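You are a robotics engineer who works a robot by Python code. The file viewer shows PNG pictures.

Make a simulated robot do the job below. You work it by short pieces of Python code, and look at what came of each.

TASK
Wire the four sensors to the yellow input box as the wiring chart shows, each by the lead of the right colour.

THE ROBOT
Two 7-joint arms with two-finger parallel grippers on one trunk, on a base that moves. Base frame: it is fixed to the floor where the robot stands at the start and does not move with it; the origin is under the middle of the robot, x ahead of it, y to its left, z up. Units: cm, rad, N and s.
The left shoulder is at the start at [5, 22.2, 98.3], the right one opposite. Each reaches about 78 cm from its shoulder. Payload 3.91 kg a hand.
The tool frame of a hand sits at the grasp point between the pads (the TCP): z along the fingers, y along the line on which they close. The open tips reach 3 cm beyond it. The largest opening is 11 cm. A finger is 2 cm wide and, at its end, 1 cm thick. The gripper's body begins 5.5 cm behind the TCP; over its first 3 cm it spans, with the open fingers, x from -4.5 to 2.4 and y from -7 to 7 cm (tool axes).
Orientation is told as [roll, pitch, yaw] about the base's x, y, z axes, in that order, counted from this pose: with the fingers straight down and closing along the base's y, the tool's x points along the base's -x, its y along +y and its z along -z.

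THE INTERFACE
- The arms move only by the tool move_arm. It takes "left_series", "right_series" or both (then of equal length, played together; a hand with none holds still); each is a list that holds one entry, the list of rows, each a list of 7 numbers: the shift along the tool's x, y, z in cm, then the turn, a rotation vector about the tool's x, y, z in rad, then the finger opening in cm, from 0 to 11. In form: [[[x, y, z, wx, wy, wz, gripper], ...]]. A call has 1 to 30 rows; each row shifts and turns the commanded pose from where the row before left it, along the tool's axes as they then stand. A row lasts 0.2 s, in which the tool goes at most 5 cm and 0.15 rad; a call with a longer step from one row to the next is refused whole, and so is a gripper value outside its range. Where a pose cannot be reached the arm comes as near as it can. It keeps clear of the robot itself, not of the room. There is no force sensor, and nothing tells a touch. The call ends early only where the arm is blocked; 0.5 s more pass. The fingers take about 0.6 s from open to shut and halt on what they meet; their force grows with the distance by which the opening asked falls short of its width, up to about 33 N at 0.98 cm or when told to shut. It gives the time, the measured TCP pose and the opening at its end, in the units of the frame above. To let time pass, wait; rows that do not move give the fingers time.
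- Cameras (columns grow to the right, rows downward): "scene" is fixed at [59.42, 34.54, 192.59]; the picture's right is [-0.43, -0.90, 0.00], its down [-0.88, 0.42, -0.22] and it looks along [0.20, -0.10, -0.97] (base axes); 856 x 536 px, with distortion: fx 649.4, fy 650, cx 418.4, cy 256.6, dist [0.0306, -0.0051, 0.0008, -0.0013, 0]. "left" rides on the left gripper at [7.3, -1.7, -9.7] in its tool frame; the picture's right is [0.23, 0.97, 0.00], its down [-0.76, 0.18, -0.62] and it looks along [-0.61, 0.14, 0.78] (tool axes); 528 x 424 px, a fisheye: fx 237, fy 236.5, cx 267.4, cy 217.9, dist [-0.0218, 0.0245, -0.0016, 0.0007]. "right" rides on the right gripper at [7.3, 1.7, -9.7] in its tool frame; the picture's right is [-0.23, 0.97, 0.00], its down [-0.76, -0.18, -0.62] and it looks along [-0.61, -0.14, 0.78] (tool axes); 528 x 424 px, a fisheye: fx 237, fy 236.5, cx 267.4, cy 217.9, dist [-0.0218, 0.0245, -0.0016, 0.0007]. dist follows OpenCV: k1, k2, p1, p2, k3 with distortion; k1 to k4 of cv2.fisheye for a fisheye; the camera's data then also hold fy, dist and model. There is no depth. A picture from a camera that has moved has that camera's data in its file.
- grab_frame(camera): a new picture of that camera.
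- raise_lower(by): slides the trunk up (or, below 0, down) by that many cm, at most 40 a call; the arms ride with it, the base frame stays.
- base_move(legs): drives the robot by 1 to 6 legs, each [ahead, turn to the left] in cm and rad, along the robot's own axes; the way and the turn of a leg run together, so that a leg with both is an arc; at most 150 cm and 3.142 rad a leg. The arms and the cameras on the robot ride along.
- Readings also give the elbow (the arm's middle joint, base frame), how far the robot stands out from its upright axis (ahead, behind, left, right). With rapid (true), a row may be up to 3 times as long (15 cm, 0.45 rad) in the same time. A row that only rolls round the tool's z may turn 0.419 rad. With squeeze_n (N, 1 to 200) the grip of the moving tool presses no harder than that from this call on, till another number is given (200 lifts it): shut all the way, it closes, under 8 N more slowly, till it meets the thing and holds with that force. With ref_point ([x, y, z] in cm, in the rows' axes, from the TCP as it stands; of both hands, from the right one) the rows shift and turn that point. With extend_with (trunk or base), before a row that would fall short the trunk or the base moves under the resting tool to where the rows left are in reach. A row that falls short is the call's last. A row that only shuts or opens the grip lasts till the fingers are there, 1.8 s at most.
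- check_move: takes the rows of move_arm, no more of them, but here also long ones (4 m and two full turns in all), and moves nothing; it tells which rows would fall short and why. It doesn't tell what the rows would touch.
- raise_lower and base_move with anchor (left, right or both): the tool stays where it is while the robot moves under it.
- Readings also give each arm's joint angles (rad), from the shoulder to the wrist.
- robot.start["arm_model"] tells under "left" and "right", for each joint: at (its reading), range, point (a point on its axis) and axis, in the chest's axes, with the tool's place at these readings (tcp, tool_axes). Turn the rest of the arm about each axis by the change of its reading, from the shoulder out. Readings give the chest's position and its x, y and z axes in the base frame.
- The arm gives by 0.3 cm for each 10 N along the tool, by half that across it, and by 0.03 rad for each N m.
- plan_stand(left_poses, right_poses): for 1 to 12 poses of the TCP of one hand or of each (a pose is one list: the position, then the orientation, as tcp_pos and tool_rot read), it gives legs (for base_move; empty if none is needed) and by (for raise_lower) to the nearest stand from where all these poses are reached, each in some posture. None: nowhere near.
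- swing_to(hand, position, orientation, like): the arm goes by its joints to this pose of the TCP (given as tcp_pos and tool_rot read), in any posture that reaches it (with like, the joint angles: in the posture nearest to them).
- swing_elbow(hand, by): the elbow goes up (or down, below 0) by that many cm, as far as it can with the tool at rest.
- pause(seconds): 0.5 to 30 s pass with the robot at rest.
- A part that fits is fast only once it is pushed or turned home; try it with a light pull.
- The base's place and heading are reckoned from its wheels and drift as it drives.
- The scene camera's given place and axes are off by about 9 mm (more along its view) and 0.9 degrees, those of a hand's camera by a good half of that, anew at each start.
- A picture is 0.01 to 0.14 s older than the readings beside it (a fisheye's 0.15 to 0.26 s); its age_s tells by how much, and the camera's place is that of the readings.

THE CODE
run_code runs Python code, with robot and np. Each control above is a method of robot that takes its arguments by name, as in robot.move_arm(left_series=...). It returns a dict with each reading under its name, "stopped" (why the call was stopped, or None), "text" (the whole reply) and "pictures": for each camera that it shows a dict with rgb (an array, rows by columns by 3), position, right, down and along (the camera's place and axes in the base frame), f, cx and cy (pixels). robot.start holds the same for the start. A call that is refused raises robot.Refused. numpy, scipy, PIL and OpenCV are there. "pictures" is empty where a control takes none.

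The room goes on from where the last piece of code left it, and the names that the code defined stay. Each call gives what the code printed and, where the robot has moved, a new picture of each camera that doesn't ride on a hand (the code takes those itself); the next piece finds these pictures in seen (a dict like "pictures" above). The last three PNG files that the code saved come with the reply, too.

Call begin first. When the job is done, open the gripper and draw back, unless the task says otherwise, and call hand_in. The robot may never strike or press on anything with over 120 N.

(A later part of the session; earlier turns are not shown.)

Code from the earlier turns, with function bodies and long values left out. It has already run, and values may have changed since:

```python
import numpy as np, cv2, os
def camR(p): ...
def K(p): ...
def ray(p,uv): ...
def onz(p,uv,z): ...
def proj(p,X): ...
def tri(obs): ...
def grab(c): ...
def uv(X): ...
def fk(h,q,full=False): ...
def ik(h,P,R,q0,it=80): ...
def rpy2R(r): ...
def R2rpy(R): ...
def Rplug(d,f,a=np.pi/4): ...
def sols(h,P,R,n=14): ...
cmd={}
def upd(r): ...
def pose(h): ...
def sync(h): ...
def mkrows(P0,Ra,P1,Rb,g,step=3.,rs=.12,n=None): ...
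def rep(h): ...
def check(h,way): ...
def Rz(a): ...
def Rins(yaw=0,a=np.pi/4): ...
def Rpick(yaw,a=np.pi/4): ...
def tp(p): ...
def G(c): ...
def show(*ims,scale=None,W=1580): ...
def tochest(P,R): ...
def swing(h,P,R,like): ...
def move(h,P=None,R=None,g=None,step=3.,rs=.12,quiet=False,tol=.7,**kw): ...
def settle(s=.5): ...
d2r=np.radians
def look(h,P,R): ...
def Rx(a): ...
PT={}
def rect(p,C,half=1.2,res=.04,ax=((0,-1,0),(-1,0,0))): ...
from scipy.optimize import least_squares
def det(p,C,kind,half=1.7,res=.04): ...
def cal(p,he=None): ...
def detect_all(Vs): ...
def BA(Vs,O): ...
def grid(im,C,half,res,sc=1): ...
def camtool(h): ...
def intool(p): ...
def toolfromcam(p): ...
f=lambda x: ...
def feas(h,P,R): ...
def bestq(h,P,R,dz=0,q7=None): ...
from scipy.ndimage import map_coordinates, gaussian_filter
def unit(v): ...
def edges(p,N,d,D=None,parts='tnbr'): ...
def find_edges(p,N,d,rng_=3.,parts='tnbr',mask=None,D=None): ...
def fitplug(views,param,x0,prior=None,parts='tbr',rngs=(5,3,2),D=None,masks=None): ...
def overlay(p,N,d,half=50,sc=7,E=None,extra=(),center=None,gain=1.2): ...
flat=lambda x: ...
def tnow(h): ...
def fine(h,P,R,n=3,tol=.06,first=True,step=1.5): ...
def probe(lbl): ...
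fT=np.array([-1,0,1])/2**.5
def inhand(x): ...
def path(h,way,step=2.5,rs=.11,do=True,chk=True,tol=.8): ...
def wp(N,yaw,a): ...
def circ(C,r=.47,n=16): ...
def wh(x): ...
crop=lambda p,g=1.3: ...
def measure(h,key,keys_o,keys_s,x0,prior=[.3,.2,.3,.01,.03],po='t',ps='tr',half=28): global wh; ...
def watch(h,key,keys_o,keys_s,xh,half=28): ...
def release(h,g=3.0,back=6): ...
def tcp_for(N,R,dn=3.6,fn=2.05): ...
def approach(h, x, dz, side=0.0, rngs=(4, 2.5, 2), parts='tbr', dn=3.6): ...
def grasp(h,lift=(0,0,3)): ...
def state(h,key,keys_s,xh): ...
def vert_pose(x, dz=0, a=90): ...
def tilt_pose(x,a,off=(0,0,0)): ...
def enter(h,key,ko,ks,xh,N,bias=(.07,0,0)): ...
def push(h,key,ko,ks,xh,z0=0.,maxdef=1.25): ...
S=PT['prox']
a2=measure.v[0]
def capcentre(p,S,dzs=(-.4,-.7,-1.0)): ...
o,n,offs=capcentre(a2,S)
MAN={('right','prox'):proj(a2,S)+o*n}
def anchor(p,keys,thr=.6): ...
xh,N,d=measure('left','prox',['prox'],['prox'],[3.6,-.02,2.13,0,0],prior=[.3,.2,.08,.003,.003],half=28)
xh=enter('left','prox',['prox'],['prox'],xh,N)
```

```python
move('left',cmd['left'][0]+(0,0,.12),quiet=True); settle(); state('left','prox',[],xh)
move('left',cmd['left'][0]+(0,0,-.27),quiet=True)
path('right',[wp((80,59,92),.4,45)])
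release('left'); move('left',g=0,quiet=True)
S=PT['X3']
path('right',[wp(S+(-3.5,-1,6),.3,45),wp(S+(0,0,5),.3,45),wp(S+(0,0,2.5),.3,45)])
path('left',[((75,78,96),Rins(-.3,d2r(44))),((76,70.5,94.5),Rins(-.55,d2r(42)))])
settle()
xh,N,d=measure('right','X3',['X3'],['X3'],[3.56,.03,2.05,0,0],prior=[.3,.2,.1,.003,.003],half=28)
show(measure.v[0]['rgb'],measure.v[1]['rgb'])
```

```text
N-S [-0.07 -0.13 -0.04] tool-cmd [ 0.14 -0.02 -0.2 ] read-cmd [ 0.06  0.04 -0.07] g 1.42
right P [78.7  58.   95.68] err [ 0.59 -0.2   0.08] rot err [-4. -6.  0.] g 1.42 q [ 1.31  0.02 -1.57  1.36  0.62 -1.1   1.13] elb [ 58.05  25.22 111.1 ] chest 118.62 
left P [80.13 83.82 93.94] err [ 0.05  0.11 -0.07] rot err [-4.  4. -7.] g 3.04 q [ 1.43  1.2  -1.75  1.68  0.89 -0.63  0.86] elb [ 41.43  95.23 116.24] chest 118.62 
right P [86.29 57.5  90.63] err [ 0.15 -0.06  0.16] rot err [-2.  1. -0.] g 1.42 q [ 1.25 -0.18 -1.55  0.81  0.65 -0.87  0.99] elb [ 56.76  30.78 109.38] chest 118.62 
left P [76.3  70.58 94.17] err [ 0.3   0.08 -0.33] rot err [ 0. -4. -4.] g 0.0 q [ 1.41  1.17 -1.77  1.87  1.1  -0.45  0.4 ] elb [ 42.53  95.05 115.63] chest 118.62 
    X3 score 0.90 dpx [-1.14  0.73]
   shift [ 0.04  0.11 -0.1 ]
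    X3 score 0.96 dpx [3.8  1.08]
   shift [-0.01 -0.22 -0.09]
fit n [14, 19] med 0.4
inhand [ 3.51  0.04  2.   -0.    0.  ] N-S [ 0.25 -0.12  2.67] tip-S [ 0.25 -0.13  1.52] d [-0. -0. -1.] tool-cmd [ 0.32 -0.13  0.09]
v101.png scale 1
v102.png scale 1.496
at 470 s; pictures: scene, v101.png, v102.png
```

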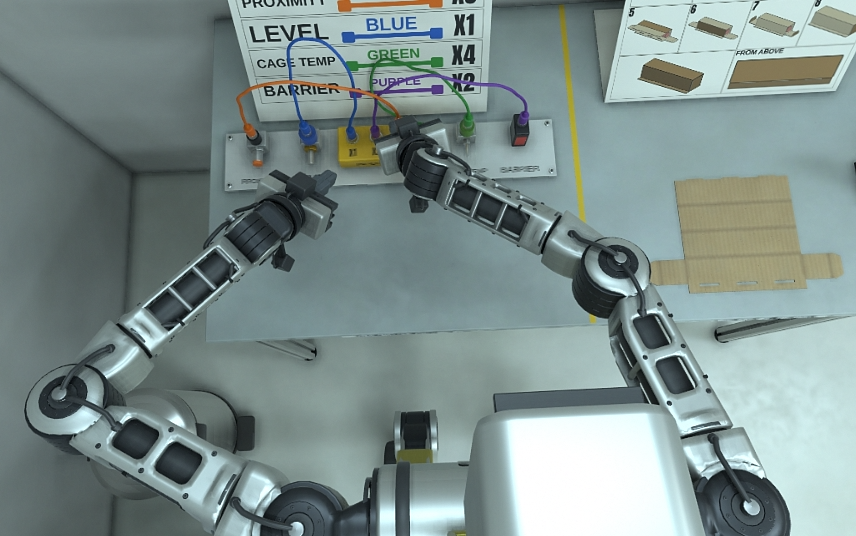

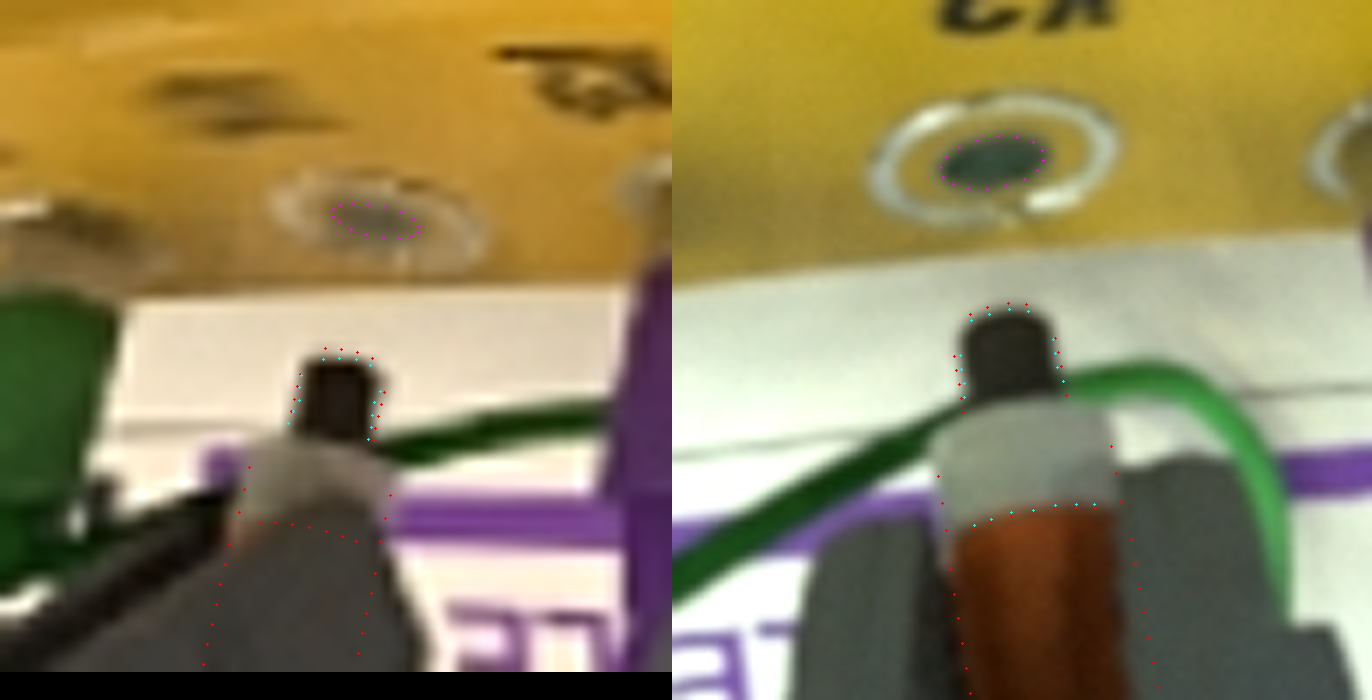

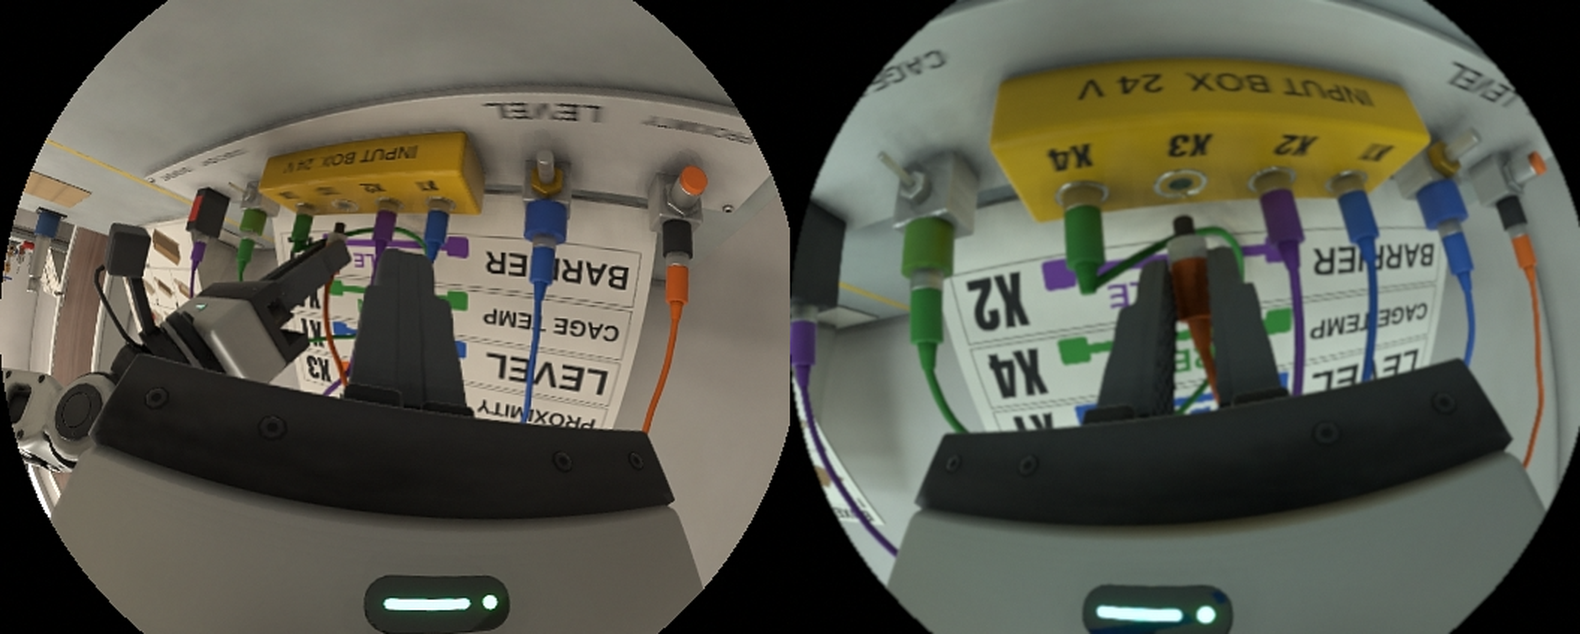

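```python
MAN={('left','X3'):det(measure.v[0],S,'disc',half=1.15)[0]}
e=N-S; move('right',cmd['right'][0]+(-e[0],-e[1],1.9-e[2]),step=.5,quiet=True); settle()
xh,N,d=measure('right','X3',['X3'],['X3'],xh,prior=[.05,.05,.08,.003,.003],half=28)
xh=enter('right','X3',['X3'],['X3'],xh,N,bias=(0,0,0))
```

```text
X3 score 1.00 dpx [-0.9   0.82]
   shift [ 0.02  0.09 -0.11]
    X3 score 0.92 dpx [-0.82  0.71]
   shift [-0.03  0.05 -0.03]
fit n [14, 21] med 0.3
inhand [ 3.53  0.04  2.06 -0.    0.  ] N-S [-0.21  0.02  1.97] tip-S [-0.2   0.01  0.82] d [ 0. -0. -1.] tool-cmd [ 0.05 -0.12  0.17]
v103.png scale 1
    X3 score 1.00 dpx [-0.97  0.83]
   shift [ 0.02  0.09 -0.11]
    X3 score 0.79 dpx [ 0.91 -0.41]
   shift [ 0.02 -0.06  0.01]
fit n [14, 21] med 0.4
inhand [ 3.52  0.04  2.05 -0.    0.  ] N-S [0.17 0.06 1.49] tip-S [0.17 0.06 0.34] d [ 0. -0. -1.] tool-cmd [ 0.23 -0.06  0.11]
v104.png scale 1
N-S [-0.03 -0.02  0.75] tool-cmd [ 0.18 -0.1   0.13] read-cmd [ 0.33 -0.08  0.13] rot [-0. -3. -2.] g 1.42
v105.png scale 1
at 474 s; pictures: scene, v103.png, v104.png, v105.png
```

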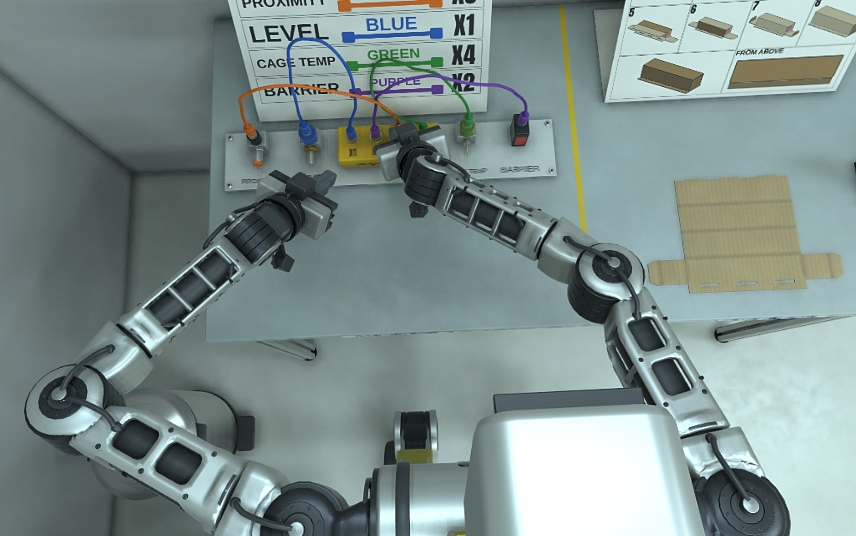

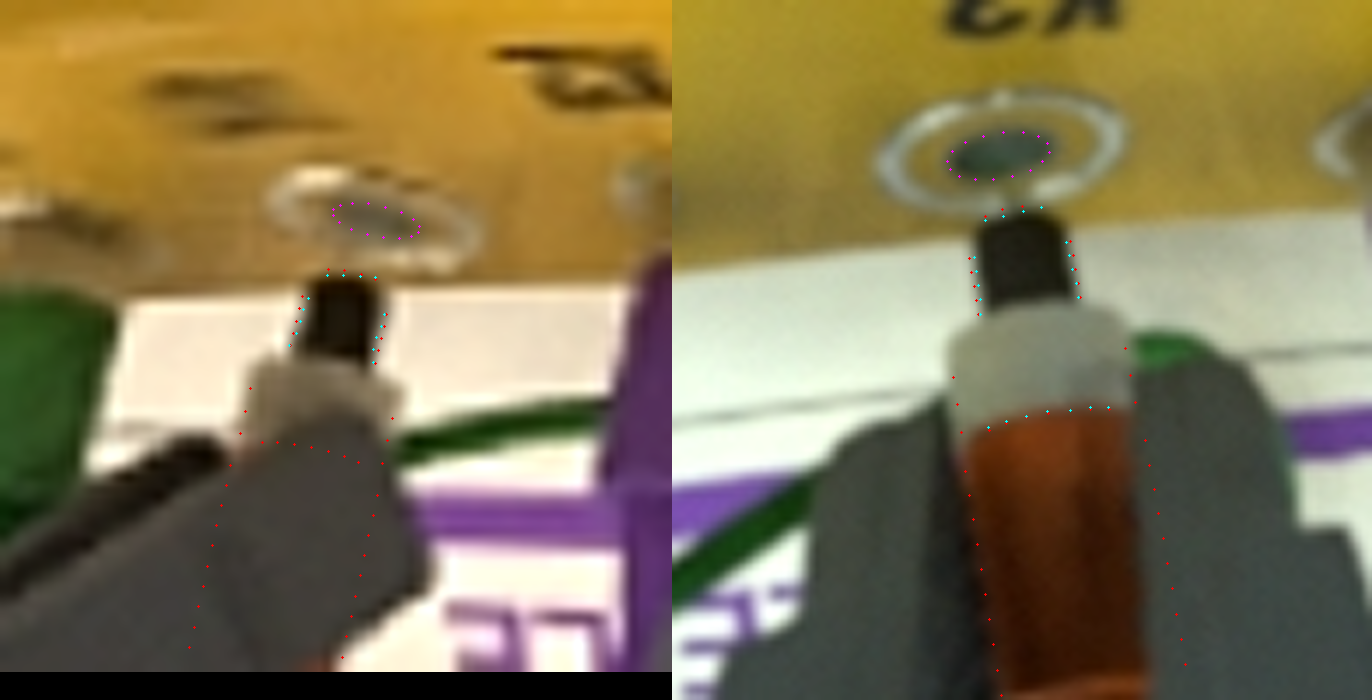

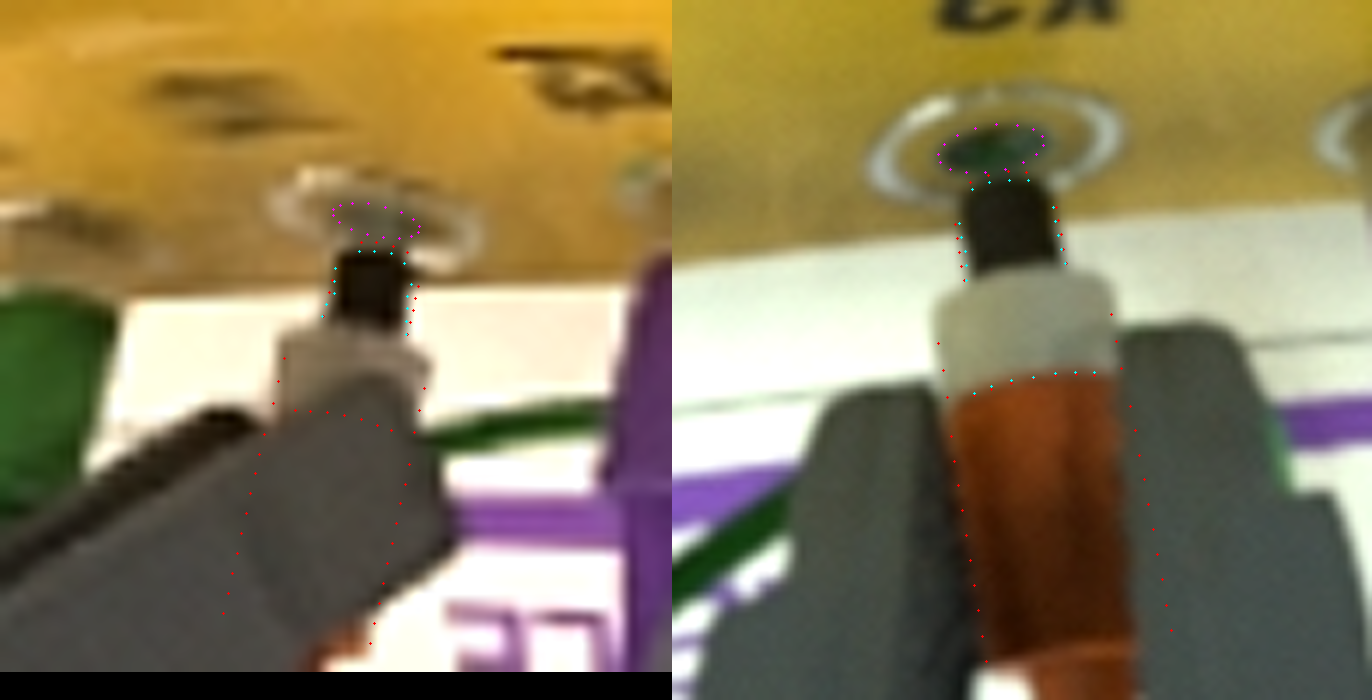

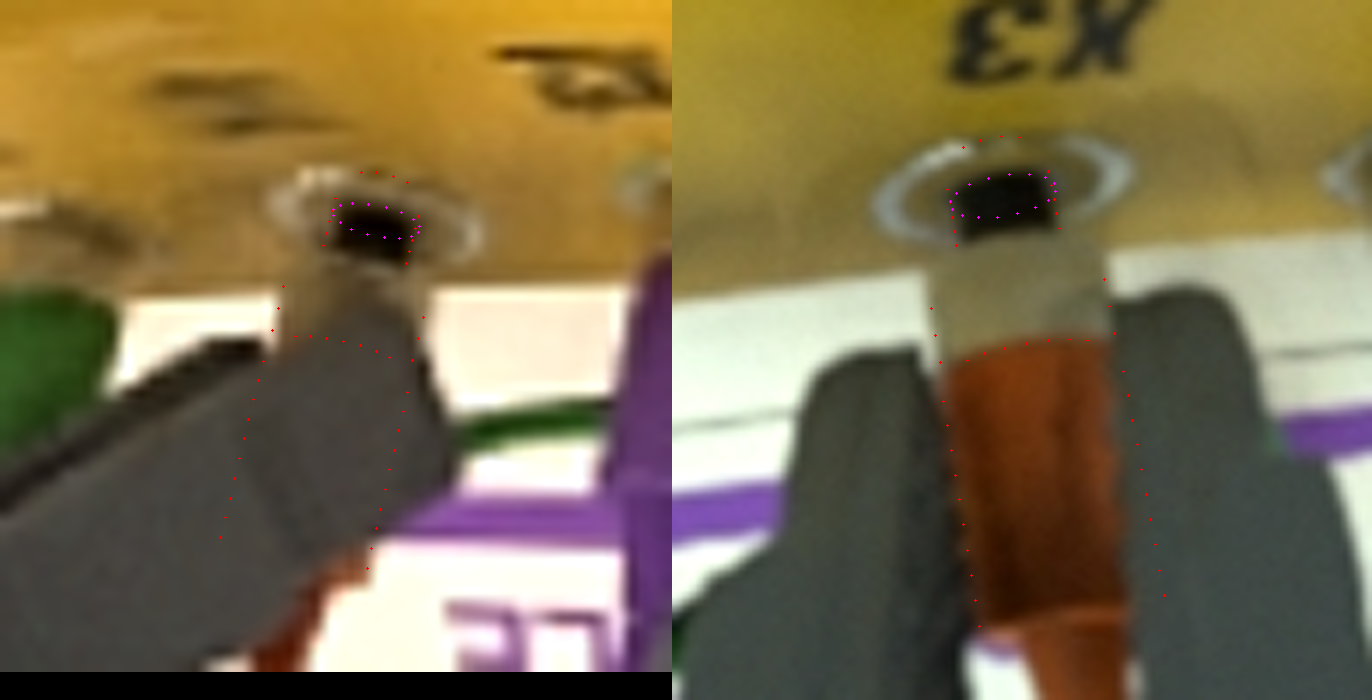

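```python
push('right','X3',['X3'],[],xh,z0=.1)
```

```text
N-S [0.06 0.05 0.65] tool-cmd [ 0.27 -0.03  0.32] read-cmd [ 0.27 -0.07  0.27] g 1.42
  N-S [-0.07  0.17  0.61] tool-cmd [0.12 0.09 0.57] read-cmd [ 0.14 -0.05  0.46] g 1.42
  N-S [-0.04  0.09  0.47] tool-cmd [0.14 0.02 0.73] read-cmd [0.24 0.01 0.61] g 1.42
  N-S [0.06 0.02 0.02] tool-cmd [ 0.24 -0.05  0.58] read-cmd [0.22 0.01 0.51] g 1.42
  N-S [0.04 0.21 0.11] tool-cmd [0.21 0.14 1.  ] read-cmd [0.2  0.01 0.84] g 1.42
pull:
N-S [ 0.11  0.18 -0.01] tool-cmd [ 0.36  0.14 -0.18] read-cmd [ 0.32 -0.05 -0.14] rot [-9.  9. -6.] g 1.42
v106.png scale 1
at 482 s; pictures: scene, v106.png
```

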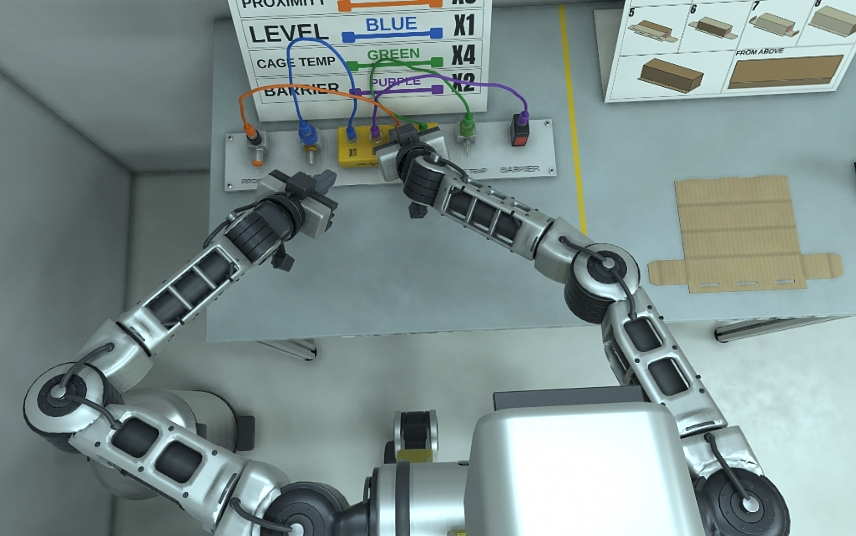

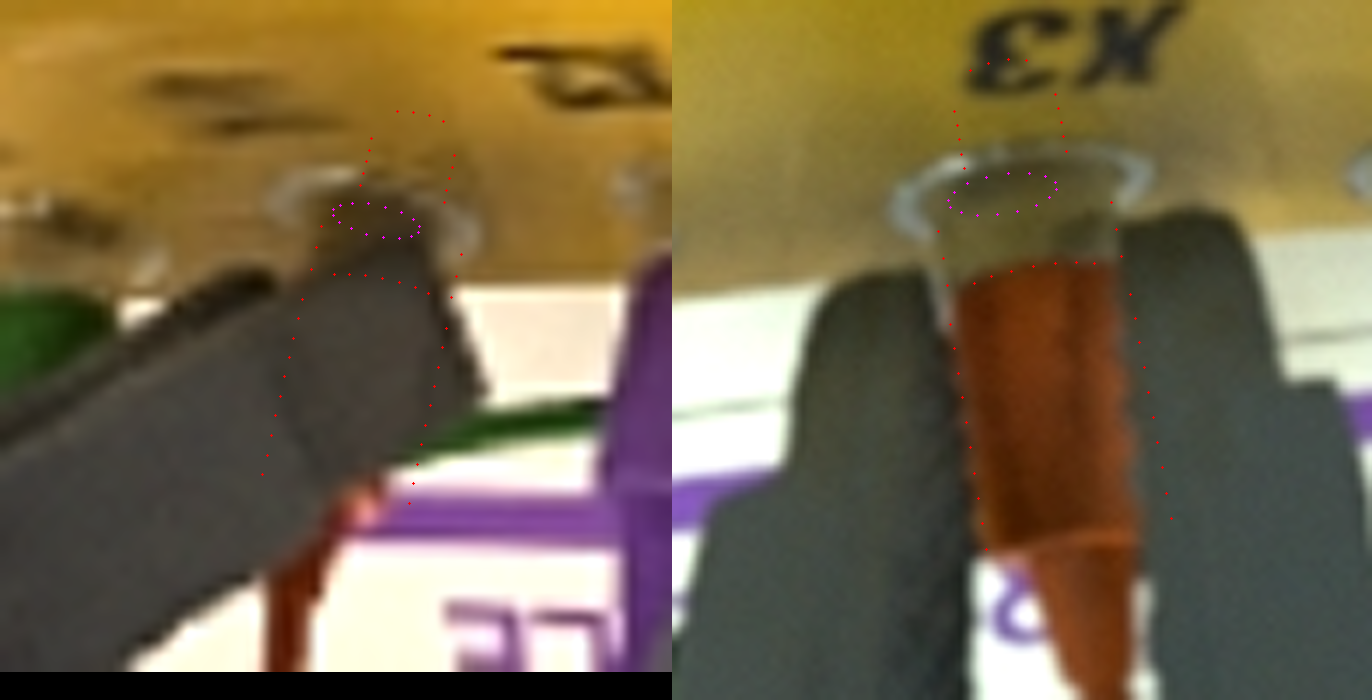

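```python
move('right',cmd['right'][0]+(0,0,-.26),quiet=True)
move('right',g=2.4,quiet=True); settle(.5)
P,R=cmd['right']; f=R@fT
move('right',P-3*f+(0,0,1),step=1.,quiet=True,tol=1.2); move('right',P-7*f+(0,0,4),step=2.,tol=1.2)
path('right',[((72,40,98),Rins(.3,d2r(45))),((66,20,104),Rins(.3,d2r(50)))],tol=1.2)
MAN={}
F=[]
for v_,yw in((78,0),(60,0),(46,-.3)):
    path('left',[((76,v_,89.5),Rins(yw,d2r(42)))],tol=1.2)
    if v_==78: move('left',g=11,quiet=True)
    settle(); F.append(cal(G('left')))
path('left',[((68,60,98),Rins(0,d2r(25)))],tol=1.2); settle(); Fc=cal(G('left'))
tiles=[]
for k,i in (('prox',0),('lev',0),('X1',1),('X2',1),('X3',1),('X4',1),('cage',2),('barr',2)):
    p=F[i]; w=PT[k]-p['position']; w[2]=0; w=unit(w); rgt=np.array([w[1],-w[0],0])
    im=np.clip(rect(p,PT[k]+(0,0,1.3),3.2,.0165,ax=(rgt,(0,0,-1)))*1.5,0,255).astype(np.uint8); cv2.putText(im,k,(5,20),0,.7,(255,0,0),2); tiles.append(im)
show(np.vstack([np.hstack(tiles[:4]),np.hstack(tiles[4:])]),scale=1)
show(F[1]['rgb'][::-1,::-1],Fc['rgb'][::-1,::-1])
```

```text
right P [79.65 55.37 91.78] err [ 0.41 -0.17 -0.06] rot err [-5. -4. -6.] g 2.44 q [ 1.26  0.04 -1.62  1.33  0.54 -1.1   1.25] elb [ 57.56  24.57 109.69] chest 118.41 
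right P [ 66.35  19.92 104.03] err [ 0.35 -0.08  0.03] rot err [4. 2. 2.] g 2.44 q [ 1.5   1.42 -1.48  2.33  1.13 -1.03  0.73] elb [ 35.38  -5.47 118.3 ] chest 118.23 
left P [76.17 77.98 89.5 ] err [ 0.17 -0.02  0.  ] rot err [-7.  1. -2.] g 0.0 q [ 1.14  1.18 -1.6   1.88  0.42 -0.73  1.27] elb [ 41.14  94.97 112.76] chest 118.24 
left P [75.9  60.1  89.66] err [-0.1   0.1   0.16] rot err [-7.  2.  1.] g 11.0 q [ 1.12  0.72 -1.58  1.91  0.3  -1.2   1.48] elb [ 50.94  86.36 107.93] chest 118.27 
left P [76.02 46.1  89.97] err [0.02 0.1  0.47] rot err [-2.  1. -6.] g 11.0 q [ 1.18  0.4  -1.63  1.73  0.36 -1.11  1.33] elb [ 55.04  77.81 107.41] chest 118.53 
left P [67.98 60.09 98.21] err [-0.02  0.09  0.21] rot err [-10.   0.  -8.] g 11.0 q [ 1.11  0.84 -1.62  2.36 -0.07 -1.52  1.62] elb [ 48.37  88.74 108.75] chest 118.5 
v107.png scale 1
v108.png scale 1.496
at 500 s; pictures: scene, v107.png, v108.png
```

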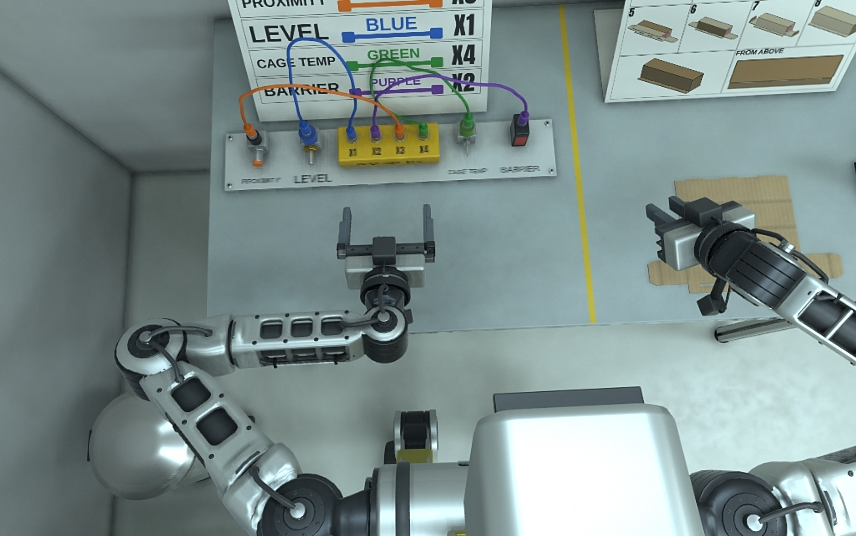

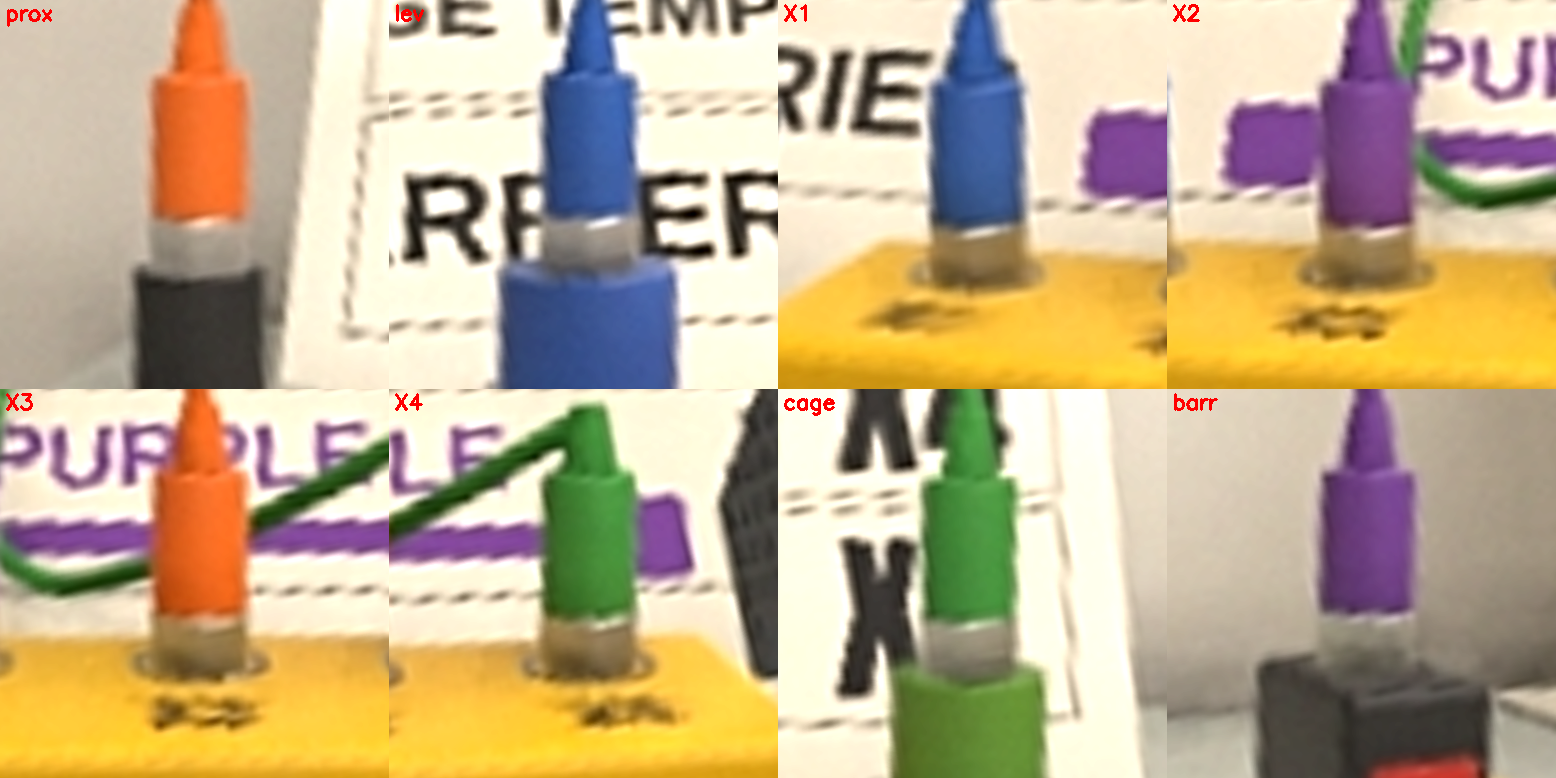

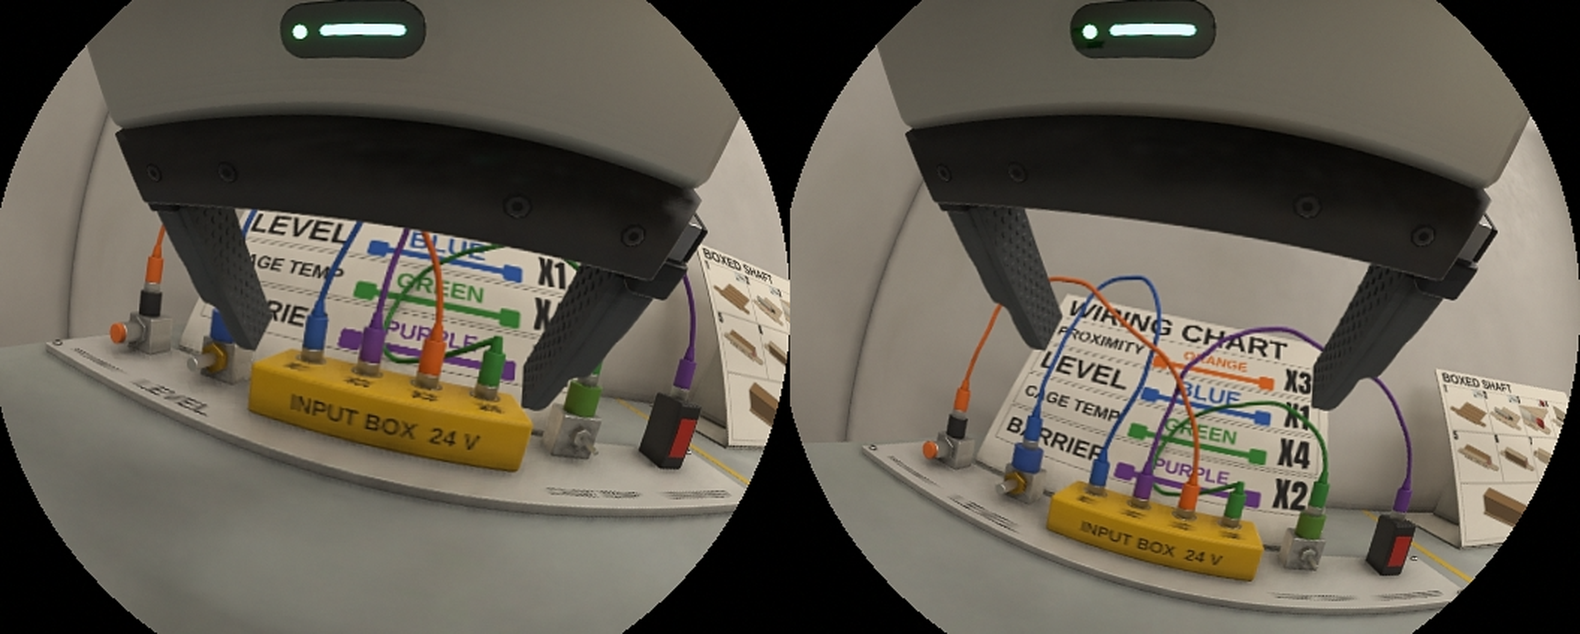

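```python
path('left',[((66,72,104),Rins(-.1,d2r(45)))],tol=1.2)
move('right',g=11,tol=1.2)
settle(4)
a=cal(G('left')); sc=G('scene')
show(a['rgb'][::-1,::-1][120:],cv2.resize(sc['rgb'][20:210,210:570],None,fx=1.6,fy=1.6,interpolation=cv2.INTER_CUBIC))
```

```text
left P [ 65.98  72.21 104.02] err [-0.02  0.21  0.02] rot err [-7. -2. -4.] g 11.0 q [ 1.39  1.42 -1.43  2.44  0.85 -1.12  1.08] elb [ 35.79  97.42 117.52] chest 118.52 
right P [ 66.32  19.95 103.91] err [ 0.32 -0.05 -0.09] rot err [4. 3. 2.] g 11.03 q [ 1.49  1.42 -1.49  2.33  1.13 -1.03  0.73] elb [ 35.59  -5.46 118.12] chest 118.52 
v109.png scale 1.431
at 507 s; pictures: scene, v109.png
```

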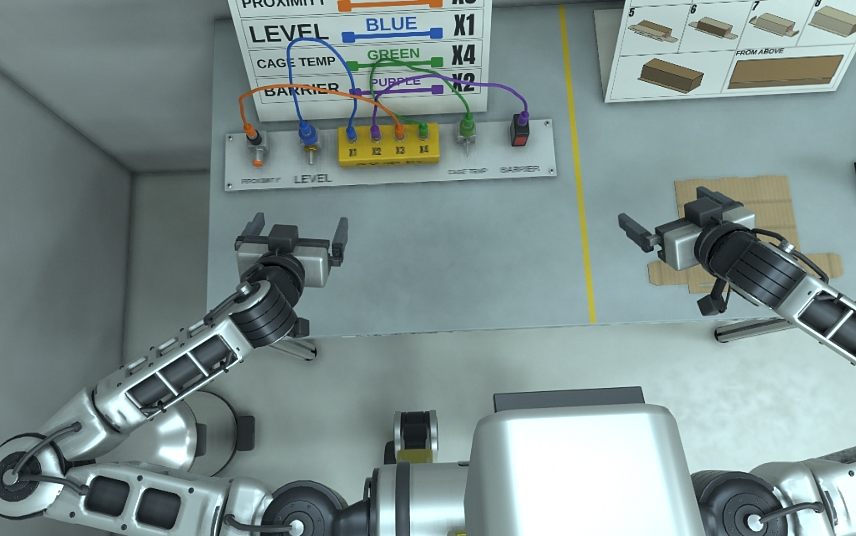

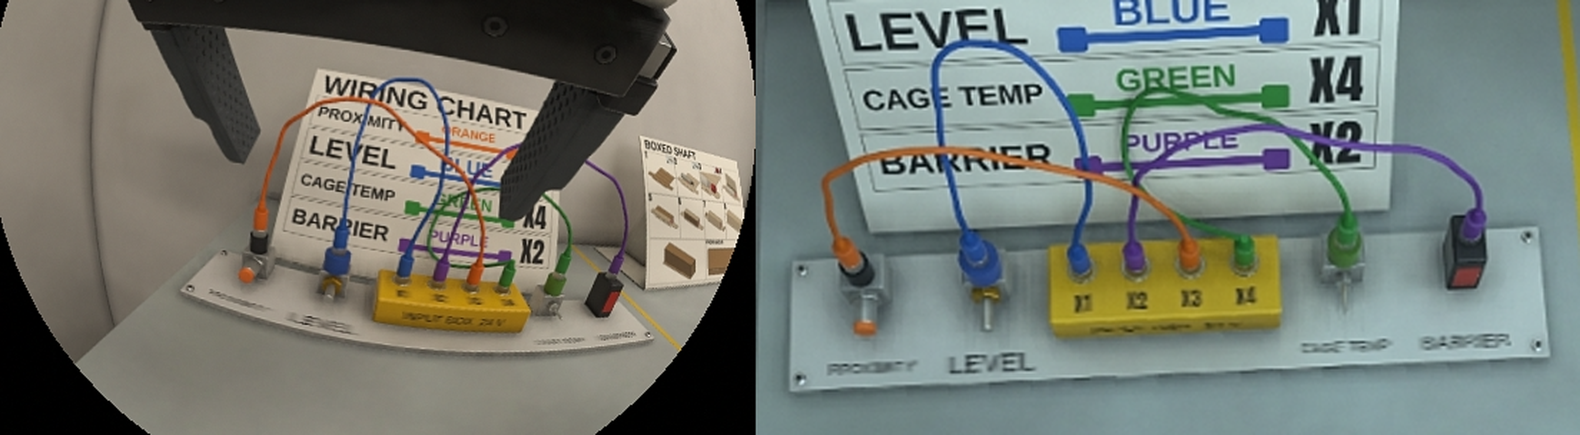

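Request:
hand_in()

```text
Handed in.
```

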